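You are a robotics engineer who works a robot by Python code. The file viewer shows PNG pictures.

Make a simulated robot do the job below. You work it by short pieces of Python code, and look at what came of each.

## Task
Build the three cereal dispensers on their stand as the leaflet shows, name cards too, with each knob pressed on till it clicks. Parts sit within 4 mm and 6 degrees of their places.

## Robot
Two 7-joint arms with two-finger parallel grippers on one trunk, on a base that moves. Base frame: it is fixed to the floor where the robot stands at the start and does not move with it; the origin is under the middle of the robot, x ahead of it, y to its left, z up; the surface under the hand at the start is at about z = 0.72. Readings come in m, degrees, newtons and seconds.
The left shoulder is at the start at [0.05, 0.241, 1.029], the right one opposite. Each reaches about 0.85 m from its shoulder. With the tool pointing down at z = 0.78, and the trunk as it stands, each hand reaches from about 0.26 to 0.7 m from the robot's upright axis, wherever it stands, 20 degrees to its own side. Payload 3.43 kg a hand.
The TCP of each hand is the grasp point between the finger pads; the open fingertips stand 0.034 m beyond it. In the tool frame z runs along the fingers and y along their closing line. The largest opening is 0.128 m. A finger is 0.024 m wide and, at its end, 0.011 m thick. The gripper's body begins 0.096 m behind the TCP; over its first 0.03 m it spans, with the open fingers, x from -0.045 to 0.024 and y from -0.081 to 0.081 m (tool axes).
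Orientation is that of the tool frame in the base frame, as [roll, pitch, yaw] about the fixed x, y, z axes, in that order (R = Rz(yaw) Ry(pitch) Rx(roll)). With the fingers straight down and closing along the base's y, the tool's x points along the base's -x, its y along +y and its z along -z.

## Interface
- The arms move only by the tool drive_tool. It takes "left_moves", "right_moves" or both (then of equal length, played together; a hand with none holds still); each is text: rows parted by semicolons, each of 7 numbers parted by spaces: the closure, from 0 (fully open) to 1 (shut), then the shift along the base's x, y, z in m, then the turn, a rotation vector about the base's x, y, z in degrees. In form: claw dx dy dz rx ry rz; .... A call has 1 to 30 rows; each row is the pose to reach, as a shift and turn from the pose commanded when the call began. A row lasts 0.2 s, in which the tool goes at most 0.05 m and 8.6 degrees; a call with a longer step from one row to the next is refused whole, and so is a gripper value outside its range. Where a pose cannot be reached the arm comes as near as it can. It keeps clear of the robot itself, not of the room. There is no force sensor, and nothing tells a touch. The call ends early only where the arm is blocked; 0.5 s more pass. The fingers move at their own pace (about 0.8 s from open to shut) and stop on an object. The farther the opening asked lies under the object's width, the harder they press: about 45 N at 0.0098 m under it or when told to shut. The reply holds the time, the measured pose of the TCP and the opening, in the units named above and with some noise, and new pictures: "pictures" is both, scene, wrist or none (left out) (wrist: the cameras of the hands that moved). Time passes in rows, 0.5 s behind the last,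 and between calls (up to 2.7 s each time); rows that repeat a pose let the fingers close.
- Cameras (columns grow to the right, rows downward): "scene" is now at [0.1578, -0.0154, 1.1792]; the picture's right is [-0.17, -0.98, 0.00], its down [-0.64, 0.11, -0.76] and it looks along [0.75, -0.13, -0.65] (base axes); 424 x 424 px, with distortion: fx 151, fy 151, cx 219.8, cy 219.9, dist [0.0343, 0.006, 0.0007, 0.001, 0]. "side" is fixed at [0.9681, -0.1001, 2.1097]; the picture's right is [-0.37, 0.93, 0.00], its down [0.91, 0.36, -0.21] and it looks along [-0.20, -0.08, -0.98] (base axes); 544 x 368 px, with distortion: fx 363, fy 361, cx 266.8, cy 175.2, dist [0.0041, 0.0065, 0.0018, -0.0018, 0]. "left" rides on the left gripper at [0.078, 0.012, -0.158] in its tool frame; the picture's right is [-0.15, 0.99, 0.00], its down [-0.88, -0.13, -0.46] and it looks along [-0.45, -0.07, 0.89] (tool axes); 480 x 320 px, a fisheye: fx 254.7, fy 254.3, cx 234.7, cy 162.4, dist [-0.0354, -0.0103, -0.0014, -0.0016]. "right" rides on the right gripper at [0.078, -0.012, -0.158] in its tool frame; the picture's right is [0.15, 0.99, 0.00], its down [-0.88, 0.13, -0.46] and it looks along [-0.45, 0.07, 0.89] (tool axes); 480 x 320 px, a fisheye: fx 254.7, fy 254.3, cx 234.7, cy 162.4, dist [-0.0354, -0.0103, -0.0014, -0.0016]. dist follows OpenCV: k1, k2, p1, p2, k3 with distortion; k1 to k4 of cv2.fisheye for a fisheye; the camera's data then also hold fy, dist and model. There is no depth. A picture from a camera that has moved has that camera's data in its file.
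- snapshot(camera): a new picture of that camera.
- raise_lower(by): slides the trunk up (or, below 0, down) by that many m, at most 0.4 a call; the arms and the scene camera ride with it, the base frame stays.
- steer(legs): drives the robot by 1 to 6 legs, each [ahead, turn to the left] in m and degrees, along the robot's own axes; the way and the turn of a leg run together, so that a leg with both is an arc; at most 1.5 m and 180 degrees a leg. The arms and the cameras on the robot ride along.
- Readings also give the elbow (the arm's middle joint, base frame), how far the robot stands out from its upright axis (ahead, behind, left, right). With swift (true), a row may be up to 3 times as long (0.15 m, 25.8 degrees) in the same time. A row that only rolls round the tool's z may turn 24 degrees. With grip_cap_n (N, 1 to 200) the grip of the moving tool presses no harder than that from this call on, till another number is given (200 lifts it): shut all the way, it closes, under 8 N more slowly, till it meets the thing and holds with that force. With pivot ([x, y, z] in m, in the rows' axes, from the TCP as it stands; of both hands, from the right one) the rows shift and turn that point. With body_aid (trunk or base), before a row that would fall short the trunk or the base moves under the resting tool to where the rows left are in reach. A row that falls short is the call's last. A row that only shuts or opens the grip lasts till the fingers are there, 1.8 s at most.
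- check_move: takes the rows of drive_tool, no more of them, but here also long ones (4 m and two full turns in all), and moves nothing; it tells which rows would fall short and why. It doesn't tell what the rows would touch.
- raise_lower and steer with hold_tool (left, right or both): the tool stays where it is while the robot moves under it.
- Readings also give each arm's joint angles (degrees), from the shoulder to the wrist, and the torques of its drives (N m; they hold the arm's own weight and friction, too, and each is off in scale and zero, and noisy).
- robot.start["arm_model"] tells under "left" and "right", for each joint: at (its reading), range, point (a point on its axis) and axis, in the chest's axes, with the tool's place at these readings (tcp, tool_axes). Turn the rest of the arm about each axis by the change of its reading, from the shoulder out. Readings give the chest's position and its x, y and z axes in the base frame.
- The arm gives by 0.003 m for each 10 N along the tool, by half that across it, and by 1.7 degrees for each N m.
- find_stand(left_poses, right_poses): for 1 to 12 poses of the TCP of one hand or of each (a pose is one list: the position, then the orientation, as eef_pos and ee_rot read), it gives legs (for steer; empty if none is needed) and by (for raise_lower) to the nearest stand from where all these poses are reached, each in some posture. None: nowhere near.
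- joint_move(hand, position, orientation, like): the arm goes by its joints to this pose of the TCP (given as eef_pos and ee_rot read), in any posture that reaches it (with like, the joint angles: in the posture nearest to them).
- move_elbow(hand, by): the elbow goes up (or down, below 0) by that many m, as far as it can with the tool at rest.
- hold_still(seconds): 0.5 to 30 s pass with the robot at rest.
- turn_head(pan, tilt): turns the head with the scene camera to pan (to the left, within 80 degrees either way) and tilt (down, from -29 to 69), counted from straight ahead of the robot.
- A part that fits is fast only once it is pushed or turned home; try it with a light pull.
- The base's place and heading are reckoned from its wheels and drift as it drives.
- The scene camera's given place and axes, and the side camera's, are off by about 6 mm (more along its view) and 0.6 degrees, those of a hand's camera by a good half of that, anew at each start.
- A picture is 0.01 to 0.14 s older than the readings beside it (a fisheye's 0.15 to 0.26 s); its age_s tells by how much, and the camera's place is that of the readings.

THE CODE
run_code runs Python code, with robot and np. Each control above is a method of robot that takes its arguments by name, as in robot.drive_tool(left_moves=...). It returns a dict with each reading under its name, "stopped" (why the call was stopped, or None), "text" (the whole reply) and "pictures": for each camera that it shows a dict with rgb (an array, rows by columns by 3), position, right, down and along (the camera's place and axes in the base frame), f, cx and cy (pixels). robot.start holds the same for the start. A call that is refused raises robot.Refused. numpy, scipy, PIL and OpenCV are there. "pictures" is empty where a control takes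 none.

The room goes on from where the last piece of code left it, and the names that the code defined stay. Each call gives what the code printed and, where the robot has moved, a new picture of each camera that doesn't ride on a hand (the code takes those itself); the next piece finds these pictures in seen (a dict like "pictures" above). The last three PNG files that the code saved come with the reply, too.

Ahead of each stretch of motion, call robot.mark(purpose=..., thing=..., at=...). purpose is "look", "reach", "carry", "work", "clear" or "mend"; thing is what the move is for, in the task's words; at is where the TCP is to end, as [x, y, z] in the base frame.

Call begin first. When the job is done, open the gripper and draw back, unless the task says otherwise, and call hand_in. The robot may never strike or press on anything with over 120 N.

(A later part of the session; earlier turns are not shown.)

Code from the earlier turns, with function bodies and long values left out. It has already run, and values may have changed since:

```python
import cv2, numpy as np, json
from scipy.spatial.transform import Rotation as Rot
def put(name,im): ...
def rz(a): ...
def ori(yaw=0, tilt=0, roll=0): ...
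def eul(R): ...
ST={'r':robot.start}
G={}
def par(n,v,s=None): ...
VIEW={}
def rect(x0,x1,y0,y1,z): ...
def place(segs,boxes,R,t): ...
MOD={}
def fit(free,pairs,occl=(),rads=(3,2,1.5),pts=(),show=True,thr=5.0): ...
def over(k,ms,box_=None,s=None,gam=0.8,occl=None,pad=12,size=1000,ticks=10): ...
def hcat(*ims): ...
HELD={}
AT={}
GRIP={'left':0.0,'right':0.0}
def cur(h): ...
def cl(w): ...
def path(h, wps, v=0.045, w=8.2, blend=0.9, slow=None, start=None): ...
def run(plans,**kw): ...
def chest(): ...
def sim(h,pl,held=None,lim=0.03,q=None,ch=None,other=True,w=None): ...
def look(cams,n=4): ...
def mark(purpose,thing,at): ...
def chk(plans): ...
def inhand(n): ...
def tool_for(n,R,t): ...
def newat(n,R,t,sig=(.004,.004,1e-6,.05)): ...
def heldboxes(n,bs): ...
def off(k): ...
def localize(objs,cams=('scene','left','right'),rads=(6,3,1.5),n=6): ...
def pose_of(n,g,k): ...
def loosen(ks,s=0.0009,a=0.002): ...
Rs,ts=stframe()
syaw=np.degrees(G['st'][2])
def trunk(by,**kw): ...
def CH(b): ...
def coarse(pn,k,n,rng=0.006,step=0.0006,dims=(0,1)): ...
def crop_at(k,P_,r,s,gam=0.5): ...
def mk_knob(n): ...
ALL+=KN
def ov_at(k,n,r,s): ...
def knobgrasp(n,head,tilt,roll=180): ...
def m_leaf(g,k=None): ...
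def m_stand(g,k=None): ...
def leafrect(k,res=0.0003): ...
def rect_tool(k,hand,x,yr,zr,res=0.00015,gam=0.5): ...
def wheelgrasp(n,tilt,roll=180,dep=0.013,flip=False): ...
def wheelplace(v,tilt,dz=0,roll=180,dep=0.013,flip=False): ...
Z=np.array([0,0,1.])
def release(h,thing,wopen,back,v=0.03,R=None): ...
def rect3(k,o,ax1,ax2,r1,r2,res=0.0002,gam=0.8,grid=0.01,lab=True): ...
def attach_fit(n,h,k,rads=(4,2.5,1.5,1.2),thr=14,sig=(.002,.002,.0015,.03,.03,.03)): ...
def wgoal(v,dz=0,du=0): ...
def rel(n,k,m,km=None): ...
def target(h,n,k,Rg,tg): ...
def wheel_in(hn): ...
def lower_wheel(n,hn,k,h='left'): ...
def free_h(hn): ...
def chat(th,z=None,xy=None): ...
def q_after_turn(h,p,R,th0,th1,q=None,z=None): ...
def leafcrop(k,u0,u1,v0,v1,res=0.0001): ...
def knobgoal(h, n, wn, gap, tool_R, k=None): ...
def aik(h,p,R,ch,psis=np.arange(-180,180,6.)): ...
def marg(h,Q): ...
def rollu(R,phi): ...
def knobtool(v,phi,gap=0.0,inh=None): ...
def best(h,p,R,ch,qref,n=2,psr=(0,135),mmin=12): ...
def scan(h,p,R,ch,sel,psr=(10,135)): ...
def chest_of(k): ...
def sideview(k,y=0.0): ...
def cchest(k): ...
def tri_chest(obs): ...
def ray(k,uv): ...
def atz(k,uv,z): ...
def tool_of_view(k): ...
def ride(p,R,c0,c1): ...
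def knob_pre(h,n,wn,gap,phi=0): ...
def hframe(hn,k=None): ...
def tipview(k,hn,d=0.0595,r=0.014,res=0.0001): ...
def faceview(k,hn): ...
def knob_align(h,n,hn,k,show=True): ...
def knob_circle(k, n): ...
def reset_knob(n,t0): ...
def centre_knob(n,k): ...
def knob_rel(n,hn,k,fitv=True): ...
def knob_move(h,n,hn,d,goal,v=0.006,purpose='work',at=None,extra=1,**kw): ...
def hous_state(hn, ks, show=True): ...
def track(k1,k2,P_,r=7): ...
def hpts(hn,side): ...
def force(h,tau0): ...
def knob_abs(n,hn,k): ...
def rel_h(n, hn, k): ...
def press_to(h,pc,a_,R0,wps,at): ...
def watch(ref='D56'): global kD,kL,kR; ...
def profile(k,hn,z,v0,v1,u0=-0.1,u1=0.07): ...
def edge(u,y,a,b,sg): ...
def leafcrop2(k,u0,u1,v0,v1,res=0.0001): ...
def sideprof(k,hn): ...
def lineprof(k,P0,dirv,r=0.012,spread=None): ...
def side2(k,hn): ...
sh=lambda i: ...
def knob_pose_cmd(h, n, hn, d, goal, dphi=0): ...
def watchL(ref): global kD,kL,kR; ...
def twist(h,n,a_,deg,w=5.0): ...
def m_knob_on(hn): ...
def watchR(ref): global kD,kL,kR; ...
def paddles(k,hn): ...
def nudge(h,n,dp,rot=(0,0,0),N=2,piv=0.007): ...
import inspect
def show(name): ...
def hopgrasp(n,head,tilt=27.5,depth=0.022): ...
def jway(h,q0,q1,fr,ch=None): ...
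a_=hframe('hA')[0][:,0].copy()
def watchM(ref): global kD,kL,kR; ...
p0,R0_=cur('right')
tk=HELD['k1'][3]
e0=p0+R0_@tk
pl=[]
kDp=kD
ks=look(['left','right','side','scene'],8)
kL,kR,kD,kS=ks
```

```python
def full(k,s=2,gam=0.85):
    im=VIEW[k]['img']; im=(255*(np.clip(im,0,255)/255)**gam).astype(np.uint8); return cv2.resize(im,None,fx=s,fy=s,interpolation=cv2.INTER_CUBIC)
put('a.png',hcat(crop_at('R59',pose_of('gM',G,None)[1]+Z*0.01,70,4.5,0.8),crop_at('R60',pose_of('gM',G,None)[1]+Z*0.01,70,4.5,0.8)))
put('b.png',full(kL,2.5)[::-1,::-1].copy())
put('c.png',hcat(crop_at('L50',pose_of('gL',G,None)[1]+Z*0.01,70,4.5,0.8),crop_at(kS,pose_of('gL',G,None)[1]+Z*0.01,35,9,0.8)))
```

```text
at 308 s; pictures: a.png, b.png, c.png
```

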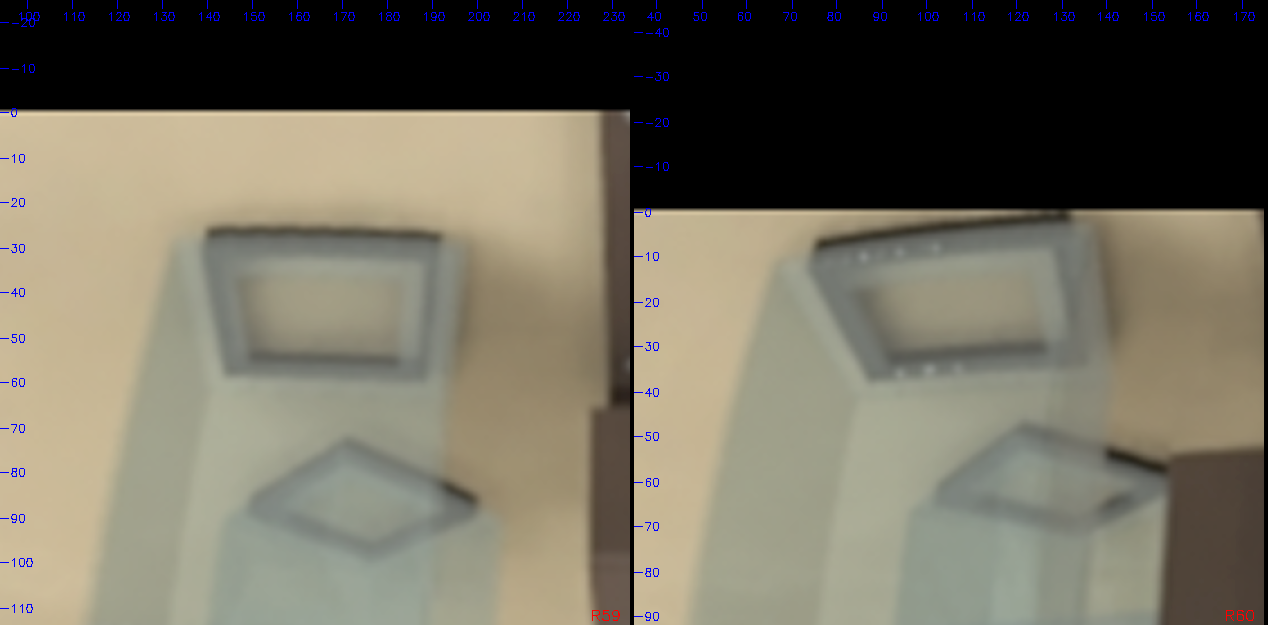

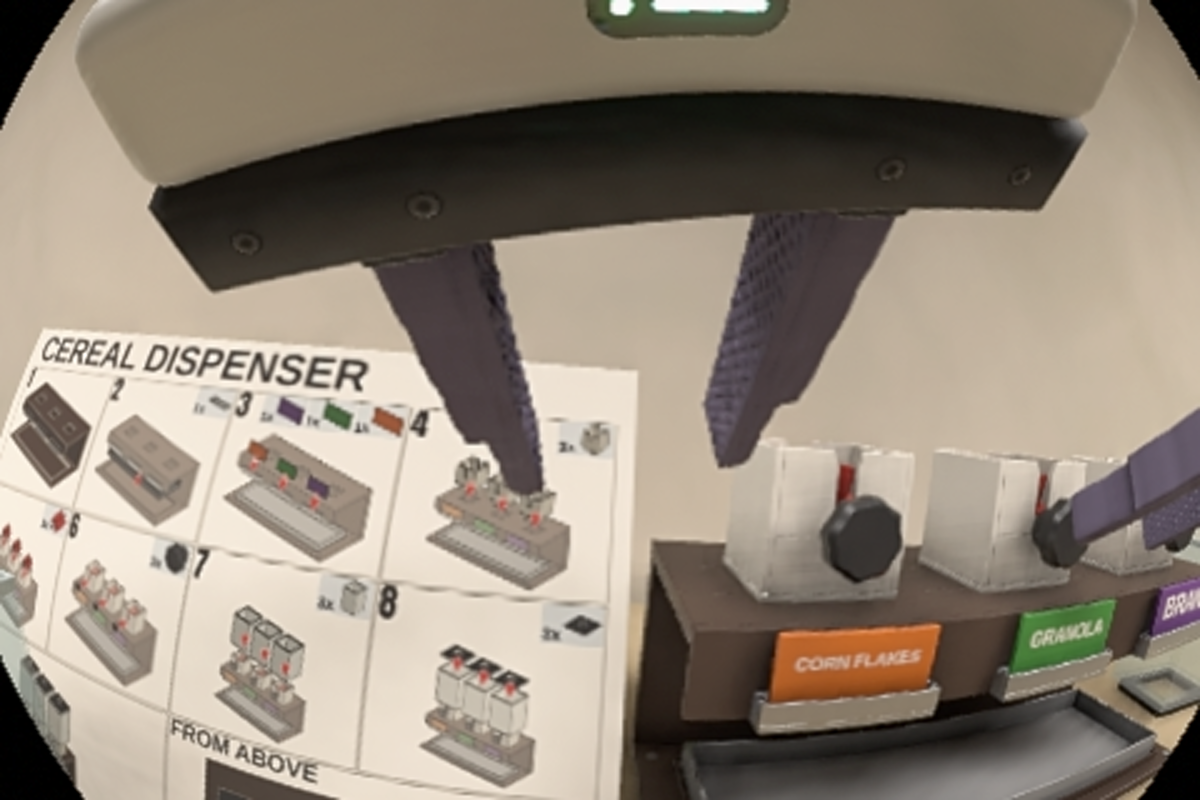

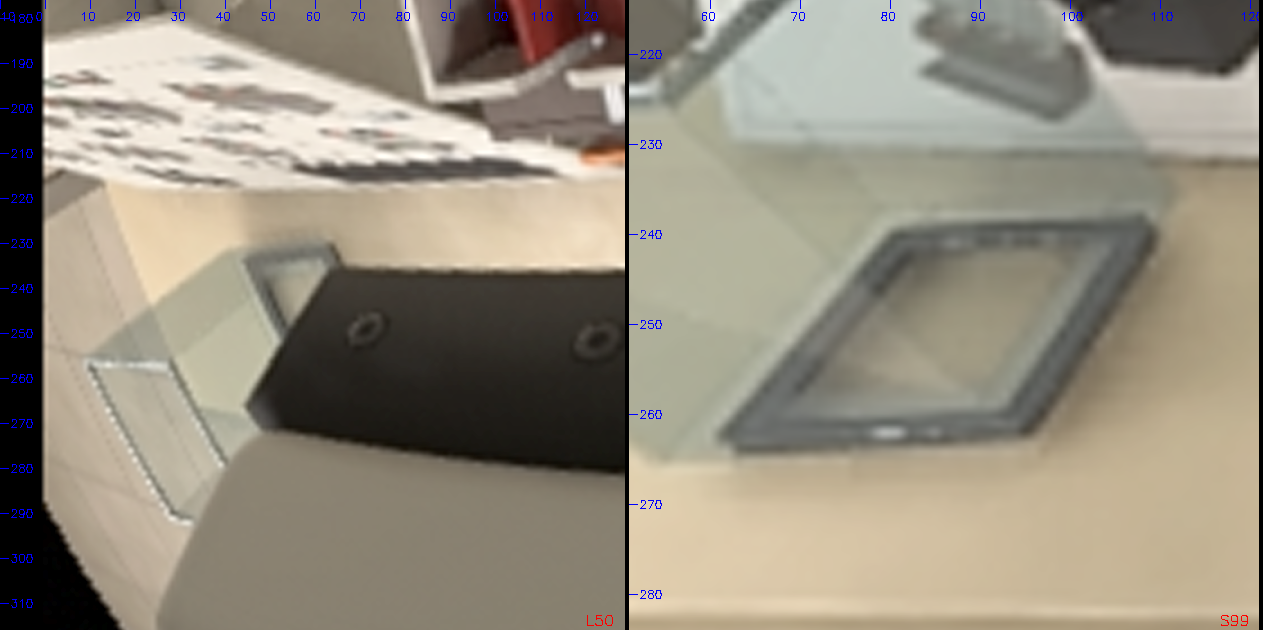

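```python
ch=chest(); print(ch[0])
def hopplace(hn,up=0.0,head=None,depth=0.022):
    R_,t_=hframe(hn); return np.array([t_[0],t_[1],0.9565-0.010+G['gld'][2]-depth+up]),ori(syaw if head is None else head,27.5,180)
def tab(h,p,R,ch,psr=(20,125),step=15):
    Q,EL,PS=aik(h,p,R,ch,np.arange(psr[0],psr[1],step)); o=[]
    for q,e,s in zip(Q,EL,PS):
        if q[1]<90 and q[5]>0: o.append('%d:%s'%(s,q.round().astype(int).tolist()))
    return ' '.join(sorted(o,key=lambda x:int(x.split(':')[0])))
for z in(1.14,1.18,1.22):
    c=(np.r_[ch[0][:2],z],ch[1]); print('z',z)
    for h,nm,(p,R) in[('right','gM',hopgrasp('gM',0)),('right','hA',hopplace('hA',0.03)),('left','gL',hopgrasp('gL',0)),('left','hC',hopplace('hC',0.03))]:
        print(' ',nm,tab(h,p,R,c,(40,125),20))
```

```text
[ 0.0139 -0.1195  0.9892]
z 1.14
  gM 40:[58, 31, -28, 57, -145, 79, 14] 60:[65, 38, -50, 57, -129, 72, 21] 80:[76, 42, -74, 57, -114, 64, 27] 100:[88, 43, -101, 57, -98, 55, 30] 120:[100, 39, -126, 57, -80, 45, 29]
  hA 40:[91, -1, -37, 49, -147, 104, 29] 60:[97, 5, -56, 49, -127, 98, 35] 80:[104, 8, -75, 49, -109, 91, 39] 100:[112, 9, -94, 49, -91, 83, 40] 120:[120, 7, -114, 49, -72, 74, 39]
  gL 40:[4, 42, 14, 121, -138, 99, 15] 60:[-1, 59, 7, 121, -128, 86, 27] 80:[-4, 76, -1, 121, -121, 71, 38]
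  hC 40:[94, -9, -37, 40, -149, 101, 30] 60:[99, -4, -55, 40, -130, 96, 35] 80:[105, -1, -74, 40, -111, 90, 39] 100:[111, 0, -93, 40, -92, 83, 40] 120:[118, -2, -111, 40, -73, 77, 39]
z 1.18
  gM 40:[55, 30, -28, 54, -146, 74, 13] 60:[61, 36, -49, 54, -131, 68, 21] 80:[71, 41, -73, 54, -116, 60, 26] 100:[83, 41, -99, 54, -100, 51, 29] 120:[94, 38, -124, 54, -82, 42, 30]
  hA 40:[85, 1, -38, 55, -147, 103, 31] 60:[91, 7, -57, 55, -128, 97, 38] 80:[100, 11, -76, 55, -110, 88, 42] 100:[109, 11, -95, 55, -93, 79, 44] 120:[118, 9, -115, 55, -75, 70, 43]
  gL 40:[0, 39, 13, 118, -142, 93, 13] 60:[-4, 56, 5, 118, -133, 81, 26] 80:[-4, 72, -5, 118, -126, 67, 37] 100:[69, 87, -90, 118, -122, 53, 49]
  hC 40:[87, -6, -39, 47, -150, 100, 32] 60:[93, -1, -57, 47, -131, 95, 39] 80:[100, 2, -75, 47, -112, 88, 43] 100:[108, 3, -94, 47, -94, 80, 45] 120:[116, 1, -113, 47, -75, 72, 44]
z 1.22
  gM 40:[53, 28, -28, 49, -147, 68, 12] 60:[59, 34, -49, 49, -132, 62, 19] 80:[68, 38, -73, 49, -117, 56, 25] 100:[78, 39, -97, 49, -101, 47, 28] 120:[88, 36, -122, 49, -83, 39, 29]
  hA 40:[79, 2, -39, 59, -148, 101, 32] 60:[86, 9, -58, 59, -130, 94, 40] 80:[96, 13, -77, 59, -112, 86, 45] 100:[105, 13, -97, 59, -95, 76, 47] 120:[115, 10, -116, 59, -78, 66, 47]
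  gL 40:[-4, 36, 12, 115, -145, 86, 11] 60:[-7, 53, 3, 115, -137, 76, 24] 80:[-4, 69, -10, 115, -131, 63, 37] 100:[39, 83, -64, 115, -128, 50, 50]
  hC 40:[82, -5, -40, 52, -150, 98, 34] 60:[88, 1, -58, 52, -132, 93, 41] 80:[96, 4, -77, 52, -114, 86, 46] 100:[105, 5, -95, 52, -96, 77, 48] 120:[113, 3, -114, 52, -78, 68, 48]
at 308 s; pictures: none, as the robot has not moved
```

```python
by=0.19; c1=(ch[0]+Z*by,ch[1])
qR=np.array(ST['r']['right_joint angles']); qL=np.array(ST['r']['left_joint angles'])
def plan_reach_hoppers(c1,sR,sL,qR,qL):
    pR,RR=hopgrasp('gM',0); pL,RL=hopgrasp('gL',0); up=Z*0.074
    jr=jway('right',qR,[80,45,-80,60,-110,68,27],[.33,.66],c1); jl=jway('left',qL,[60,80,-60,122,-120,70,36],[.33,.66],c1)
    a=sR[0]; b=pR+up; wR=[(a+(b-a)*np.array([.2,.36,.25]),jr[0][1],None),(a+(b-a)*np.array([.55,.72,.58]),jr[1][1],None),(b,RR,0.0)]
    a=sL[0]; b=pL+up; wL=[(a+(b-a)*np.array([.2,.36,.3]),jl[0][1],None),(a+(b-a)*np.array([.5,.72,.62]),jl[1][1],None),(b,RL,0.0)]
    plR=path('right',wR,start=sR); plL=path('left',wL,start=sL)
    sim('right',plR,q=qR,ch=c1,other=False,lim=0.06); sim('left',plL,q=qL,ch=c1,other=False,lim=0.06)
    return plR,plL
sR=(cur('right')[0]+Z*by,cur('right')[1]); sL=(cur('left')[0]+Z*by,cur('left')[1])
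plR,plL=plan_reach_hoppers(c1,sR,sL,qR,qL)
```

```text
right n 26 ikerr 0.0000@0 margin 22 j4@3 qend [83, 44, -83, 58, -108, 65, 28] el [0.28, -0.57, 1.15] | finger-gM 20@25, finger-hB 36@16, finger-stand 42@23, finger-kB 58@14, finger-w3 59@18
   max step [1, 2, 1, 5, 2, 1, 5] min [83, 35, -96, 58, -138, 65, -82] max [109, 52, -83, 124, -108, 84, 28]
left n 25 ikerr 0.0000@3 margin 12 j4@9 qend [84, 90, -90, 122, -111, 64, 43] el [0.11, 0.43, 1.18] | finger-gL 20@24
   max step [2, 3, 2, 1, 2, 1, 7] min [84, 49, -110, 122, -131, 60, -78] max [127, 90, -90, 132, -111, 70, 43]
at 308 s; pictures: none, as the robot has not moved
```

```python
def plan_reach_hoppers(c1,sR,sL,qR,qL,fz=(.55,.85),fy=(.22,.6)):
    pR,RR=hopgrasp('gM',0); pL,RL=hopgrasp('gL',0); up=Z*0.074
    jr=jway('right',qR,[80,45,-80,60,-110,68,27],[.33,.66],c1); jl=jway('left',qL,[60,70,-60,122,-120,75,36],[.33,.66],c1)
    a=sR[0]; b=pR+up; wR=[(a+(b-a)*np.array([.2,.38,.22]),jr[0][1],None),(a+(b-a)*np.array([.55,.76,.54]),jr[1][1],None),(b,RR,0.0)]
    a=sL[0]; b=pL+up; wL=[(a+(b-a)*np.array([.0,fy[0],fz[0]]),jl[0][1],None),(a+(b-a)*np.array([.3,fy[1],fz[1]]),jl[1][1],None),(b,RL,0.0)]
    plR=path('right',wR,start=sR); plL=path('left',wL,start=sL)
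    sim('right',plR,q=qR,ch=c1,other=False,lim=0.06); q=sim('left',plL,q=qL,ch=c1,other=False,lim=0.06)
    return plR,plL,q
plR,plL,q=plan_reach_hoppers(c1,sR,sL,qR,qL)
# continue: descend, lift, carry
pL,RL=hopgrasp('gL',0); pp,Rp=hopplace('hC',0.03)
pl=path('left',[(pL,RL,None),(pL+Z*0.05,RL,None),(np.array([0.50,0.10,1.06]),RL,None),(np.array([0.58,-0.07,1.135]),Rp,None),(pp,Rp,None)],start=plL[-1][:2])
sim('left',pl,q=q,ch=c1,other=False,lim=0.0);
```

```text
right n 26 ikerr 0.0000@0 margin 22 j4@3 qend [83, 44, -83, 58, -108, 65, 28] el [0.28, -0.57, 1.15] | finger-gM 20@25, finger-stand 43@24, finger-hB 48@19
   max step [1, 2, 1, 5, 2, 1, 5] min [83, 35, -96, 58, -138, 65, -82] max [109, 53, -83, 124, -108, 84, 28]
left n 25 ikerr 0.0000@7 margin 13 j4@3 qend [80, 90, -86, 122, -111, 64, 43] el [0.11, 0.43, 1.18] | finger-gL 20@24
   max step [4, 2, 1, 1, 2, 2, 7] min [80, 49, -110, 122, -136, 56, -78] max [127, 90, -86, 131, -111, 70, 43]
left n 18 ikerr 0.0000@2 margin 18 j4@6 qend [105, 3, -87, 47, -100, 83, 44] el [0.37, 0.1, 1.26] | 
   max step [4, 8, 3, 14, 4, 7, 7] min [74, 3, -89, 47, -118, 57, 43] max [106, 90, -76, 126, -100, 95, 70]
at 308 s; pictures: none, as the robot has not moved
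```

```python
mark('reach','glass hopper',cur('right')[0]+Z*0.19); trunk(0.19)
ks=localize(['stand','tray','hA','hB','hC','lA','leaf'],cams=('scene',))
print(chest()[0],cur('right')[0],cur('left')[0])
put('a.png',over(ks[0],['stand','hA','hB','hC','lA','gM','gL'],s=3,occl=ALL))
```

```text
left [0.5545, 0.0205, 1.1599] [-155.5, 60.3, -160.0] w 0.0545 q [126.5, 48.9, -110.5, 130.0, -131.3, 68.2, -78.2] el [0.2628, 0.3365, 1.3017]
right [0.5536, -0.2305, 1.1341] [167.4, 61.9, 166.7] w 0.0542 q [108.9, 34.8, -96.4, 124.1, -137.7, 83.0, -81.5] el [0.3029, -0.5319, 1.265]
base [0.0193, -0.1154, -2.4] chest [0.0148, -0.1166, 1.1793] t 311.2 head [2.0, 41.9]
['S100']
e8 [-0.0019 -0.0015  0.0013] sd [0.0012 0.0012 0.0032]
S100/stand:51,0.13 S100/tray:31,0.34 S100/hA:9,0.24 S100/hC:13,0.21 S100/lA:32,0.12
[ 0.0127 -0.1188  1.1793] [ 0.5517 -0.232   1.1341] [0.5523 0.019  1.1599]
at 311 s; pictures: scene, side, a.png
```

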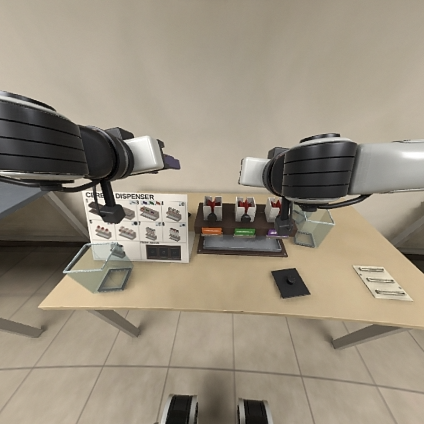

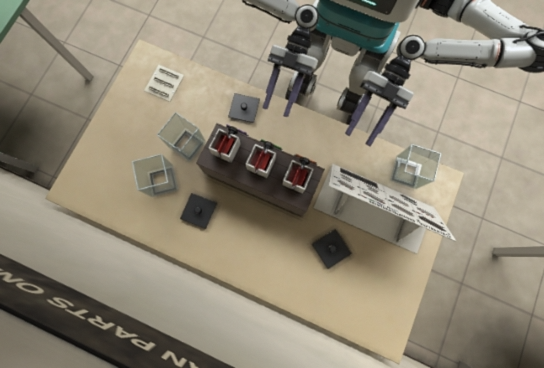

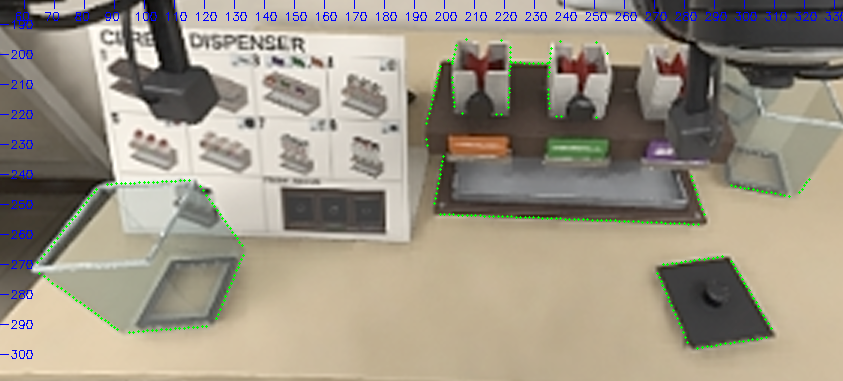

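```python
qR=np.array(ST['r']['right_joint angles']); qL=np.array(ST['r']['left_joint angles'])
plR,plL,q=plan_reach_hoppers(chest(),cur('right'),cur('left'),qR,qL)
plR.append(plR[-1]); 
if chk({'right':plR,'left':plL}):
    mark('reach','glass hopper',plR[-1][0]); r=run({'right':plR,'left':plL})
    ks=look(['left','right','scene'],8); kL,kR,kS=ks
    put('a.png',full(kL,2.5)); put('b.png',full(kR,2.5))
```

```text
right n 26 ikerr 0.0000@0 margin 22 j4@3 qend [84, 43, -83, 57, -107, 65, 27] el [0.28, -0.57, 1.15] | finger-gM 20@25, finger-stand 43@24, finger-hB 49@19
   max step [1, 2, 1, 5, 2, 1, 5] min [84, 35, -97, 57, -138, 65, -82] max [109, 53, -83, 124, -107, 83, 27]
left n 25 ikerr 0.0000@7 margin 13 j4@3 qend [80, 90, -86, 122, -111, 64, 43] el [0.11, 0.43, 1.18] | finger-gL 20@24
   max step [4, 2, 1, 1, 2, 2, 7] min [80, 49, -110, 122, -137, 56, -78] max [126, 90, -86, 131, -111, 70, 43]
check: every row is in reach
right rows 27 at [ 0.688  -0.5547  0.9389] err mm [ 0.3 -0.5 -1.8] deg [ 0.2  0.3 -0. ] w 0.1276 q [77, 42, -70, 57, -115, 69, 25] el [0.29, -0.56, 1.13] t 317.0
left rows 27 at [0.4726 0.2823 0.943 ] err mm [-0.1 -0.6  2.3] deg [0.2 0.1 0. ] w 0.1282 q [93, 90, -100, 122, -112, 64, 43] el [0.11, 0.43, 1.18] t 317.0
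["left joints allow a turn about the tool's z of: [210.0, -130.0]", "right joints allow a turn about the tool's z of: [150.0, -200.0]"]
['L101', 'R101', 'S101']
at 317 s; pictures: scene, side, a.png, b.png
```

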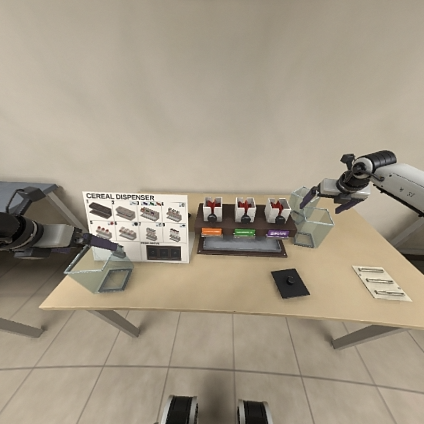

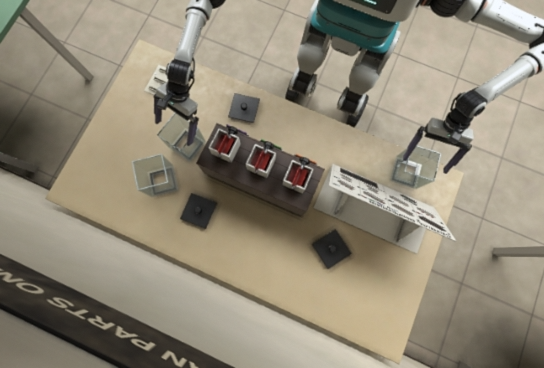

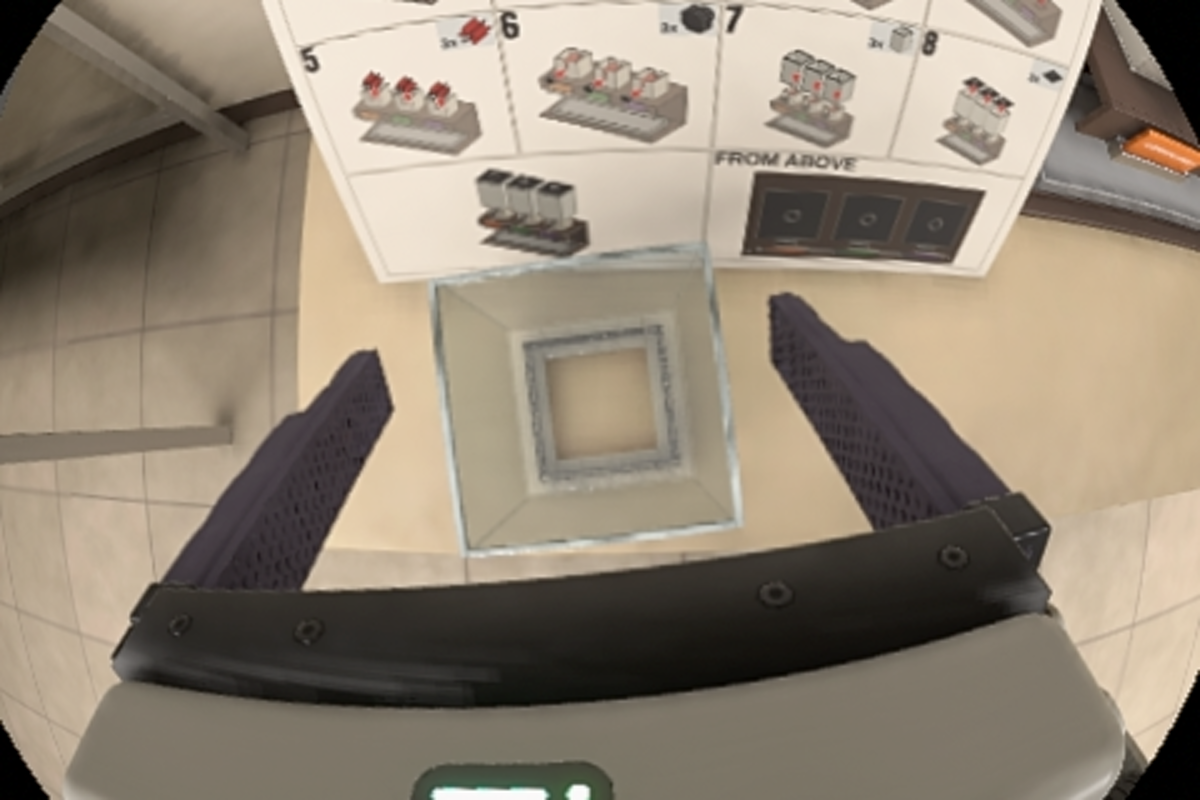

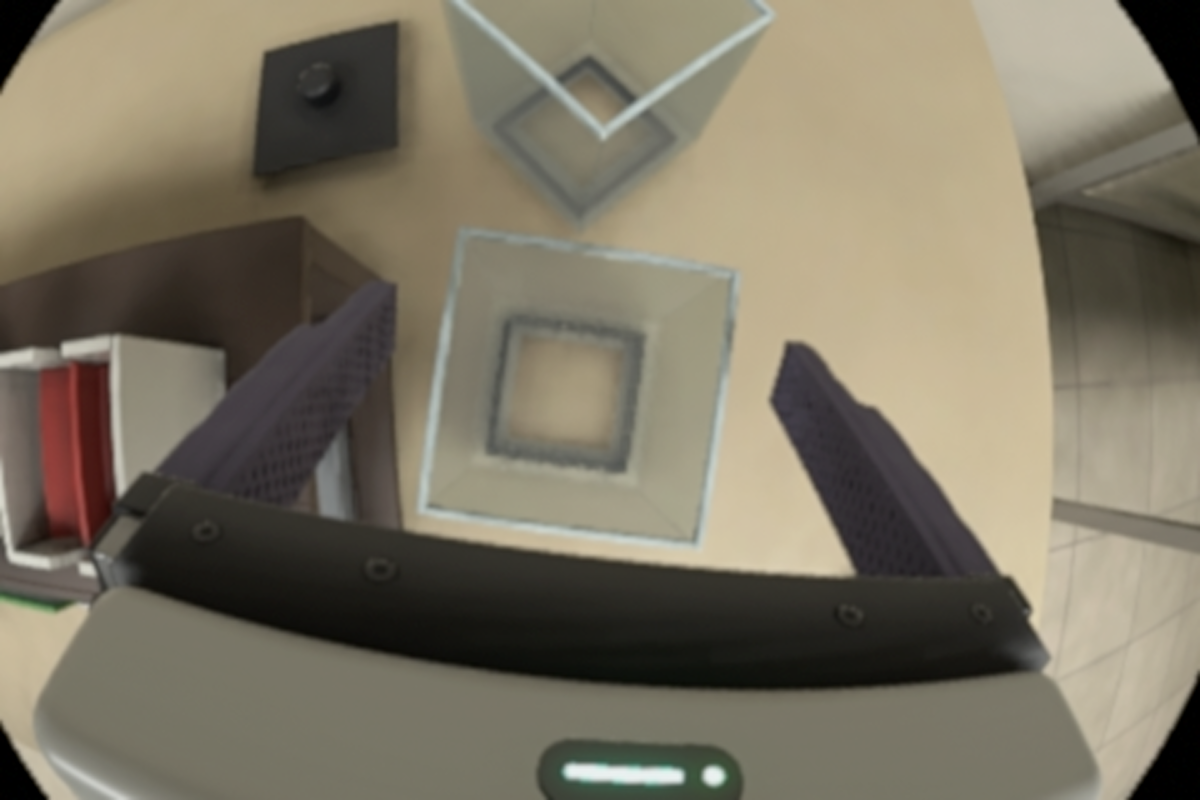

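```python
def gview(k,n,z,half=0.06,res=0.0002,gam=0.9,kk=None):
    R_,t_=pose_of(n,G,kk); return rect3(k,t_+R_[:,2]*z,R_[:,0],R_[:,1],(-half,half),(-half,half),res,gam=gam)
put('a.png',hcat(gview(kL,'gL',0.012),gview(kR,'gM',0.012)))
put('b.png',hcat(gview(kL,'gL',0.1676),gview(kR,'gM',0.1676)))
show('samples'); show('pose_of'); show('place'); show('rect')
```

```text
at 317 s; pictures: a.png, b.png
```

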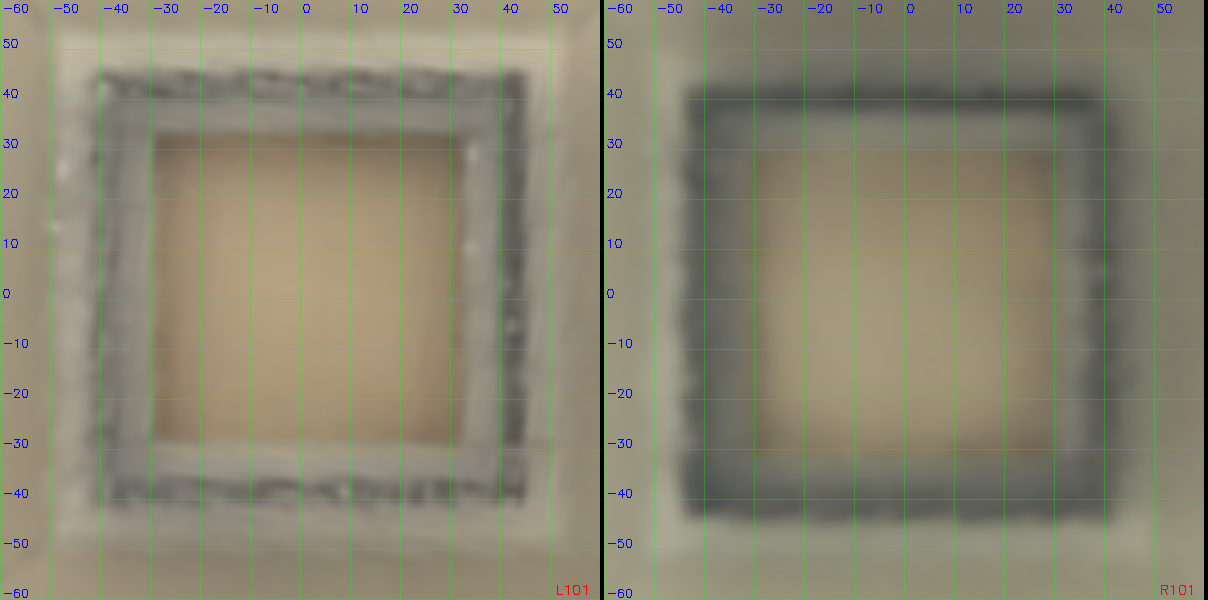

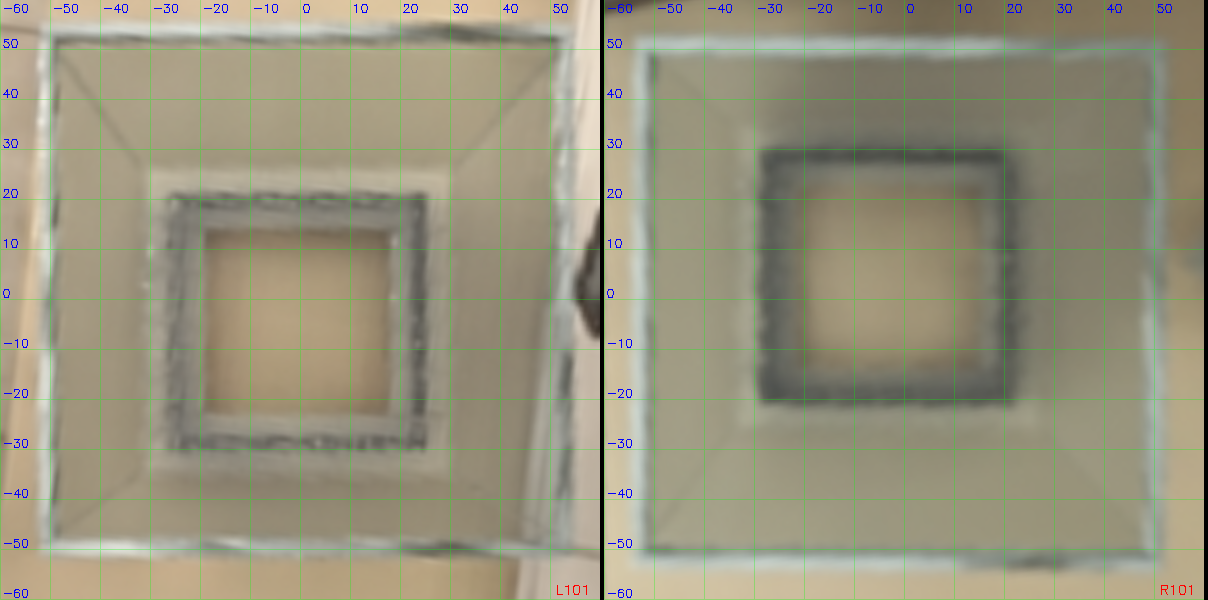

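```python
par('gd2',[0.0533,0.0502,0.1676,0.0433,0.031,0.012,0.015],[.002,.002,.003,.002,.002,1e-5,1e-5])
def mk_hopper2(n):
    def f(g,k=None):
        a,ai,z1,co,ho,zc,zf=g['gd2']; R,t=pose_of(n,g,k)
        s=rect(-a,a,-a,a,z1)+rect(-ai,ai,-ai,ai,z1)+rect(-co,co,-co,co,zc)+rect(-ho,ho,-ho,ho,zf)
        return place(s,[],R,t)
    MOD[n]=f
MOD_old={n:MOD[n] for n in('gL','gM','gF')}
for n in('gL','gM','gF'): mk_hopper2(n)
pL_=newat('gL',*(lambda R,t:(R,t+R@[0.001,0.002,0]))(*pose_of('gL',G,None)),sig=(.004,.004,1e-6,.05)); pM_=newat('gM',*(lambda R,t:(R,t+R@[-0.001,-0.001,0]))(*pose_of('gM',G,None)),sig=(.004,.004,1e-6,.05))
for k in(kL,kR,kS): VIEW[k]['at']=dict(AT)
loosen([kL,kR],0.0005,0.002)
E=fit([pL_,pM_,'gd2','v_'+kL,'v_'+kR],[(kL,'gL'),(kR,'gM')],occl=ALL,rads=(1.5,1.2,1.0),thr=6)
put('a.png',hcat(over(kL,['gL'],s=4,occl=ALL),over(kR,['gM'],s=4,occl=ALL)))
print(off(kL)[0],off(kR)[0],G['v_'+kL].round(4),G['v_'+kR].round(4))
```

```text
at44_gL [0.4731 0.2849 0.     0.0544] sd [0.0006 0.0007 0.     0.0026]
at45_gM [ 0.6859 -0.5553  0.     -0.2339] sd [0.0007 0.0007 0.     0.0034]
gd2 [0.0535 0.0507 0.1669 0.0434 0.031  0.012  0.015 ] sd [0.0005 0.0005 0.0022 0.0001 0.0002 0.     0.    ]
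L101/gL:356,0.25 R101/gM:257,0.25
[ 0.0001 -0.0011 -0.0016] [0.0021 0.0003 0.0001] [ 0.     -0.      0.0006  0.0024 -0.0008 -0.0002] [ 0.     -0.     -0.0006  0.0013 -0.001   0.0001]
at 317 s; pictures: a.png
```

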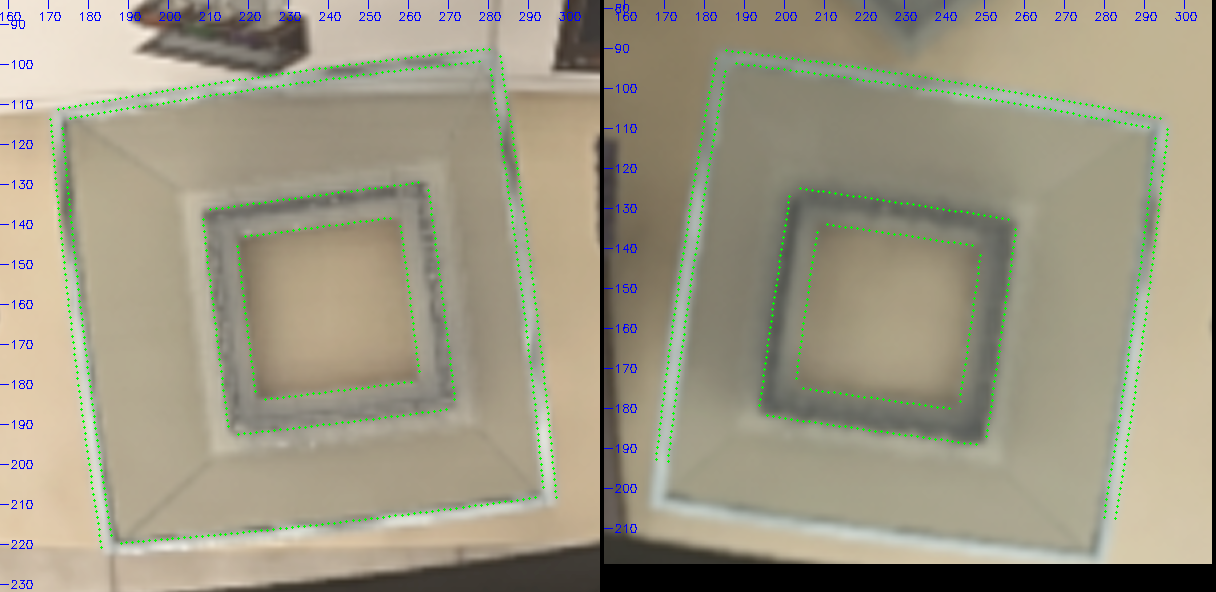

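```python
G['gld']=np.array([0.0535,0.012,0.167]); DEP=0.019
pls={}
for h,n,k in(('right','gM',kR),('left','gL',kL)):
    p,R=hopgrasp(n,0,depth=DEP); dp,dR=off(k); pg=p+dp; Rg=dR@R
    pl=path(h,[(pg+Z*0.045,Rg,None,0.022),(pg,Rg,None,0.022)],blend=0.6); sim(h,pl,lim=0.03,other=False); pls[h]=pl
n_=max(len(x) for x in pls.values())
for h in pls: pls[h]=pls[h]+[pls[h][-1]]*(n_-len(pls[h]))+[(pls[h][-1][0],pls[h][-1][1],1.0)]
mark('reach','glass hopper',pls['right'][-1][0]); r=run(pls,grip_cap_n=25)
tauR=np.array(r['right_joint torques']); tauL=np.array(r['left_joint torques'])
ks=look(['left','right','scene'],8); kL,kR,kS=ks
put('a.png',hcat(over(kL,['gL'],s=3,occl=ALL),over(kR,['gM'],s=3,occl=ALL)))
```

```text
right n 5 ikerr 0.0000@4 margin 49 j5@3 qend [72, 40, -75, 53, -115, 59, 26] el [0.28, -0.56, 1.11] | finger-gM 10@1, finger-stand 26@4
   max step [2, 1, 1, 1, 0, 3, 0] min [72, 40, -75, 53, -115, 59, 25] max [77, 42, -70, 57, -115, 69, 26]
left n 6 ikerr 0.0000@5 margin 25 j4@3 qend [80, 87, -100, 118, -122, 52, 49] el [0.12, 0.43, 1.17] | finger-gL 9@1
   max step [3, 1, 1, 1, 3, 3, 2] min [80, 87, -101, 118, -122, 52, 43] max [93, 90, -99, 122, -112, 64, 49]
right rows 7 at [ 0.6872 -0.5537  0.8705] err mm [-0.8  1.4  1.4] deg [ 0.2 -0.1  0.3] w 0.1058 q [70, 40, -71, 54, -117, 60, 26] el [0.28, -0.56, 1.11] t 320.0
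left rows 7 at [0.4736 0.2836 0.8696] err mm [ 0.4 -0.2  2.2] deg [0.3 0.2 0.1] w 0.1058 q [84, 86, -105, 118, -122, 52, 49] el [0.12, 0.43, 1.17] t 320.0
["left joints allow a turn about the tool's z of: [220.0, -120.0]", "right joints allow a turn about the tool's z of: [150.0, -200.0]"]
['L102', 'R102', 'S102']
at 320 s; pictures: scene, side, a.png
```

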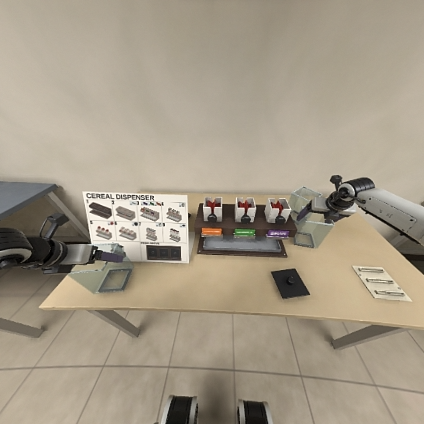

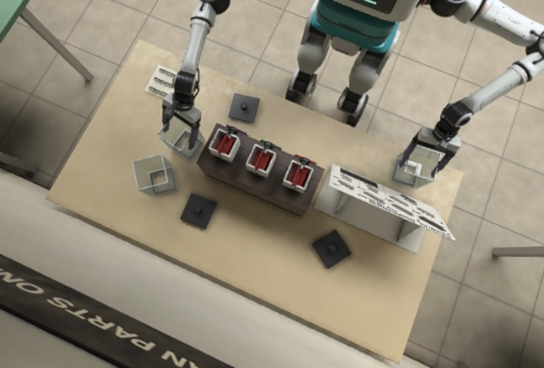

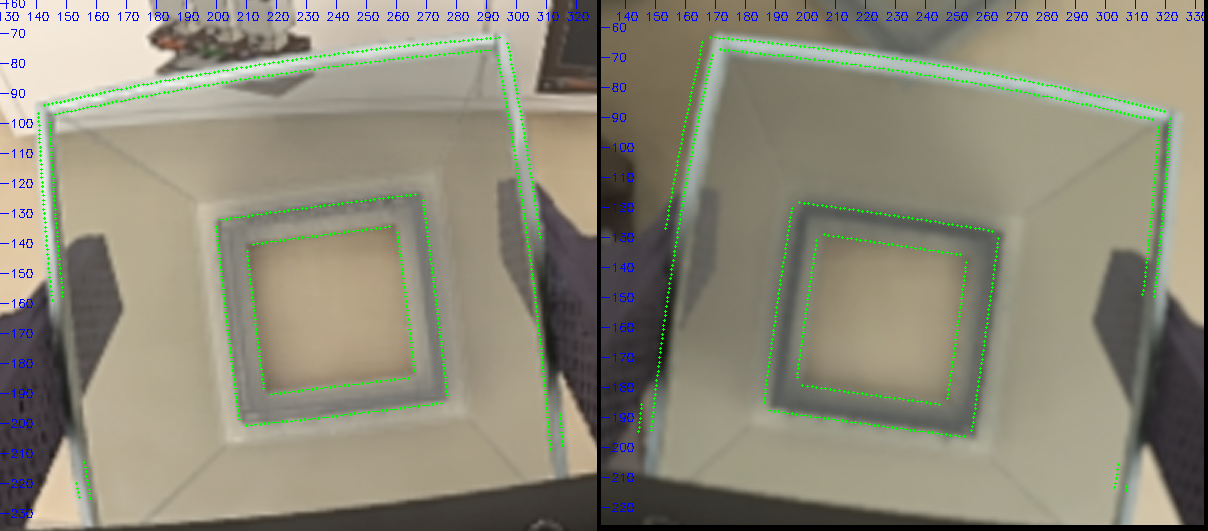

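```python
HPB=[(np.array([0,0,0.0895]),np.array([0.0535,0.0535,0.0775])),(np.array([0,0,0.006]),np.array([0.0434,0.0434,0.006]))]
for h,n,k in(('right','gM',kR),('left','gL',kL)):
    attach_fit(n,h,k,rads=(3,2,1.3,1.0),thr=6,sig=(.002,.002,.001,.01,.01,.01))
    Ri,ti=inhand(n); print(n,ti.round(4),(cur(h)[1]@Ri)[:,2].round(4),'rim centre in tool',(ti+Ri[:,2]*0.167).round(4))
put('a.png',hcat(over(kL,['gL'],s=3,occl=ALL),over(kR,['gM'],s=3,occl=ALL)))
def hopgoal(h,n,hn,up,toolhead=None):
    # hopper upright over the housing, collar's foot 'up' above the rim; quarter turn nearest to toolhead
    R_,t_=hframe(hn); yw=np.degrees(np.arctan2(R_[1,0],R_[0,0])); best_=None
    for j in range(4):
        p,R=tool_for(n,rz(yw+90*j),np.array([t_[0],t_[1],0.9565+up])); hd=np.degrees(np.arctan2(R[1,2],R[0,2])); e=abs((hd-(syaw if toolhead is None else toolhead)+180)%360-180)
        if best_ is None or e<best_[0]: best_=(e,p,R,rz(yw+90*j))
    return best_[1:]
pp,Rp,_=hopgoal('right','gM','hA',0.012); p0,R0=cur('right'); print(pp,eul(Rp))
plR=path('right',[(p0+Z*0.03,R0,None,0.018),(np.array([p0[0]-0.004,p0[1],1.075]),R0,None,0.04),(np.array([0.685,-0.50,1.138]),None,None,0.04),(pp+[0,-0.06,0.02],Rp,None,0.04),(pp,Rp,None,0.018)]); plR.append(plR[-1])
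sim('right',plR,held=heldboxes('gM',HPB),w=0.106,lim=0.05)
p0,R0=cur('left'); pq,Rq,_=hopgoal('left','gL','hC',0.03)
plL=path('left',[(p0+Z*0.03,R0,None,0.018),(np.array([0.49,0.23,1.02]),R0,None,0.03),(np.array([0.58,0.03,pq[2]]),Rq,None,0.03)])
sim('left',plL,held=heldboxes('gL',HPB),w=0.106,lim=0.06); chk({'right':plR,'left':plL})
```

```text
in46_gM [ 0.0011  0.0001 -0.0005 -0.0032  0.0024  0.0033] sd [0.0002 0.0002 0.0002 0.0017 0.0013 0.0015]
R102/gM:279,0.23
gM [-0.0684  0.0001  0.1319] [-0.002   0.0018  1.    ] rim centre in tool [ 0.009   0.0001 -0.0161]
in47_gL [-0.     -0.0002  0.0017  0.0036 -0.0065  0.0031] sd [0.0001 0.0001 0.0002 0.0012 0.0011 0.0012]
L102/gL:381,0.25
gL [-0.0704 -0.0002  0.1338] [ 0.0067 -0.0043  1.    ] rim centre in tool [ 0.0078  0.0009 -0.0138]
[ 0.6866 -0.2369  1.117 ] [-179.99, -27.62, -1.73]
right n 21 ikerr 0.0000@10 margin 27 j6@10 qend [104, 12, -86, 55, -101, 83, 43] el [0.35, -0.42, 1.26] | held-table 3@0, held-hA 12@19, held-w2 24@19, held-hB 28@15, held-k1 35@19, finger-stand 37@0, held-gF 41@0, held-w3 43@13, held-stand 47@0, held-hC 49@19
   max step [4, 4, 1, 2, 1, 4, 3] min [70, 12, -86, 53, -117, 60, 24] max [104, 43, -71, 59, -101, 88, 43]
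left n 18 ikerr 0.0000@0 margin 21 j4@5 qend [109, 38, -86, 96, -97, 89, 58] el [0.32, 0.28, 1.27] | held-table -2@0, held-leaf 24@0
   max step [2, 5, 3, 4, 3, 5, 2] min [83, 38, -105, 96, -122, 52, 46] max [109, 88, -83, 123, -97, 90, 58]
check: every row is in reach
at 320 s; pictures: scene, side, a.png
```

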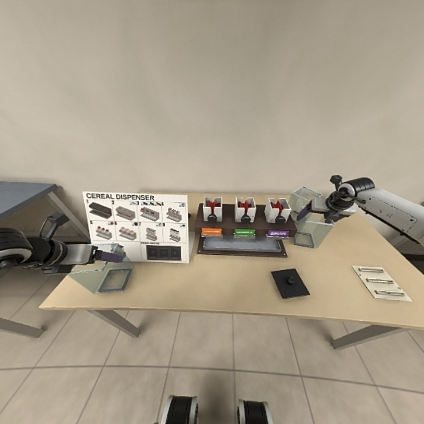

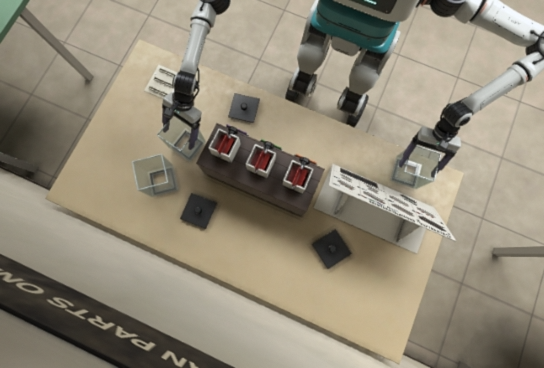

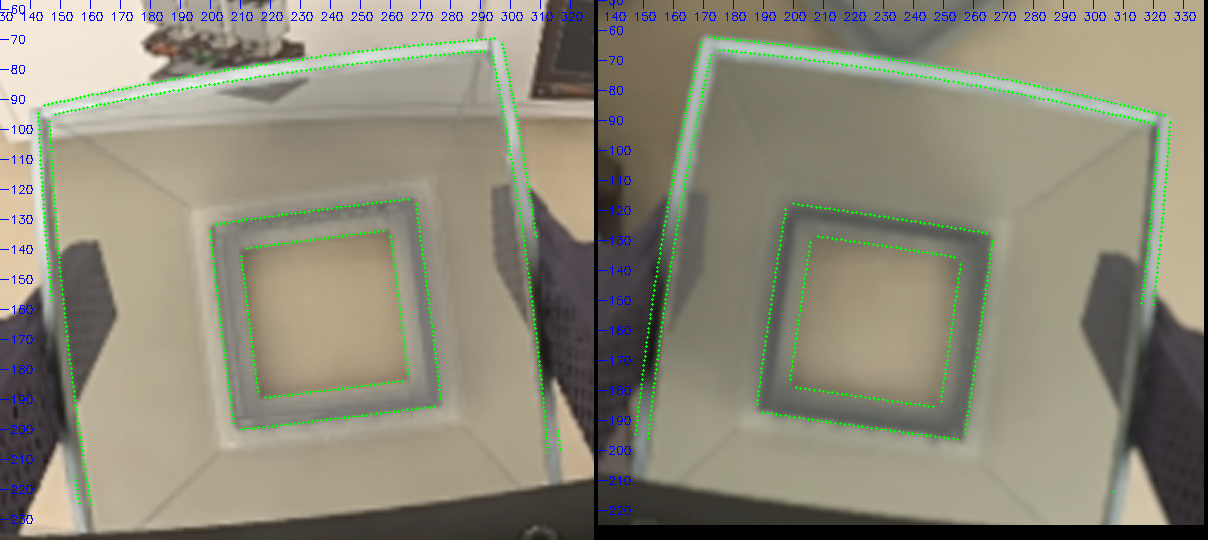

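```python
pp,Rp,_=hopgoal('right','gM','hA',0.014); p0,R0=cur('right')
plR=path('right',[(p0+Z*0.03,R0,None,0.018),(np.array([p0[0]-0.004,p0[1],1.08]),R0,None,0.04),(np.array([0.685,-0.50,1.142]),None,None,0.04),(pp+[0,-0.06,0.02],Rp,None,0.04),(pp,Rp,None,0.018)]); plR.append(plR[-1])
p0,R0=cur('left')
plL=path('left',[(p0+Z*0.03,R0,None,0.018),(np.array([0.48,0.24,1.02]),R0,None,0.03),(np.array([0.58,0.03,pq[2]]),Rq,None,0.03)])
sim('left',plL,held=heldboxes('gL',HPB),w=0.106,lim=0.06)
mark('carry','glass hopper',pp); r=run({'right':plR,'left':plL})
ks=look(['left','right','scene','side'],8); kL,kR,kS,kD=ks; loosen([kL,kR])
put('a.png',full(kR,2.5)); put('b.png',hcat(crop_at(kS,hframe('hA')[1]+Z*0.05,45,7,0.8),crop_at(kL,hframe('hA')[1]+Z*0.05,70,4.5,0.8)))
```

```text
left n 18 ikerr 0.0000@0 margin 20 j4@6 qend [109, 38, -85, 96, -97, 89, 58] el [0.32, 0.28, 1.27] | held-table -2@0, held-leaf 24@0
   max step [2, 5, 3, 4, 3, 5, 2] min [83, 38, -105, 96, -122, 52, 46] max [109, 88, -82, 124, -97, 90, 58]
right rows 21 at [ 0.6875 -0.2368  1.12  ] err mm [0.9 0.1 1. ] deg [ 0.1 -0.2  0. ] w 0.1057 q [97, 10, -71, 55, -115, 90, 41] el [0.36, -0.41, 1.22] t 324.6
left rows 21 at [0.5801 0.0296 1.1383] err mm [ 0.1 -0.4  0.6] deg [ 0.1 -0.2 -0.1] w 0.1058 q [108, 38, -85, 96, -98, 90, 58] el [0.32, 0.29, 1.27] t 324.6
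["left joints allow a turn about the tool's z of: [230.0, -110.0]", "right joints allow a turn about the tool's z of: [150.0, -210.0]"]
['L103', 'R103', 'S103', 'D103']
at 325 s; pictures: scene, side, a.png, b.png
```

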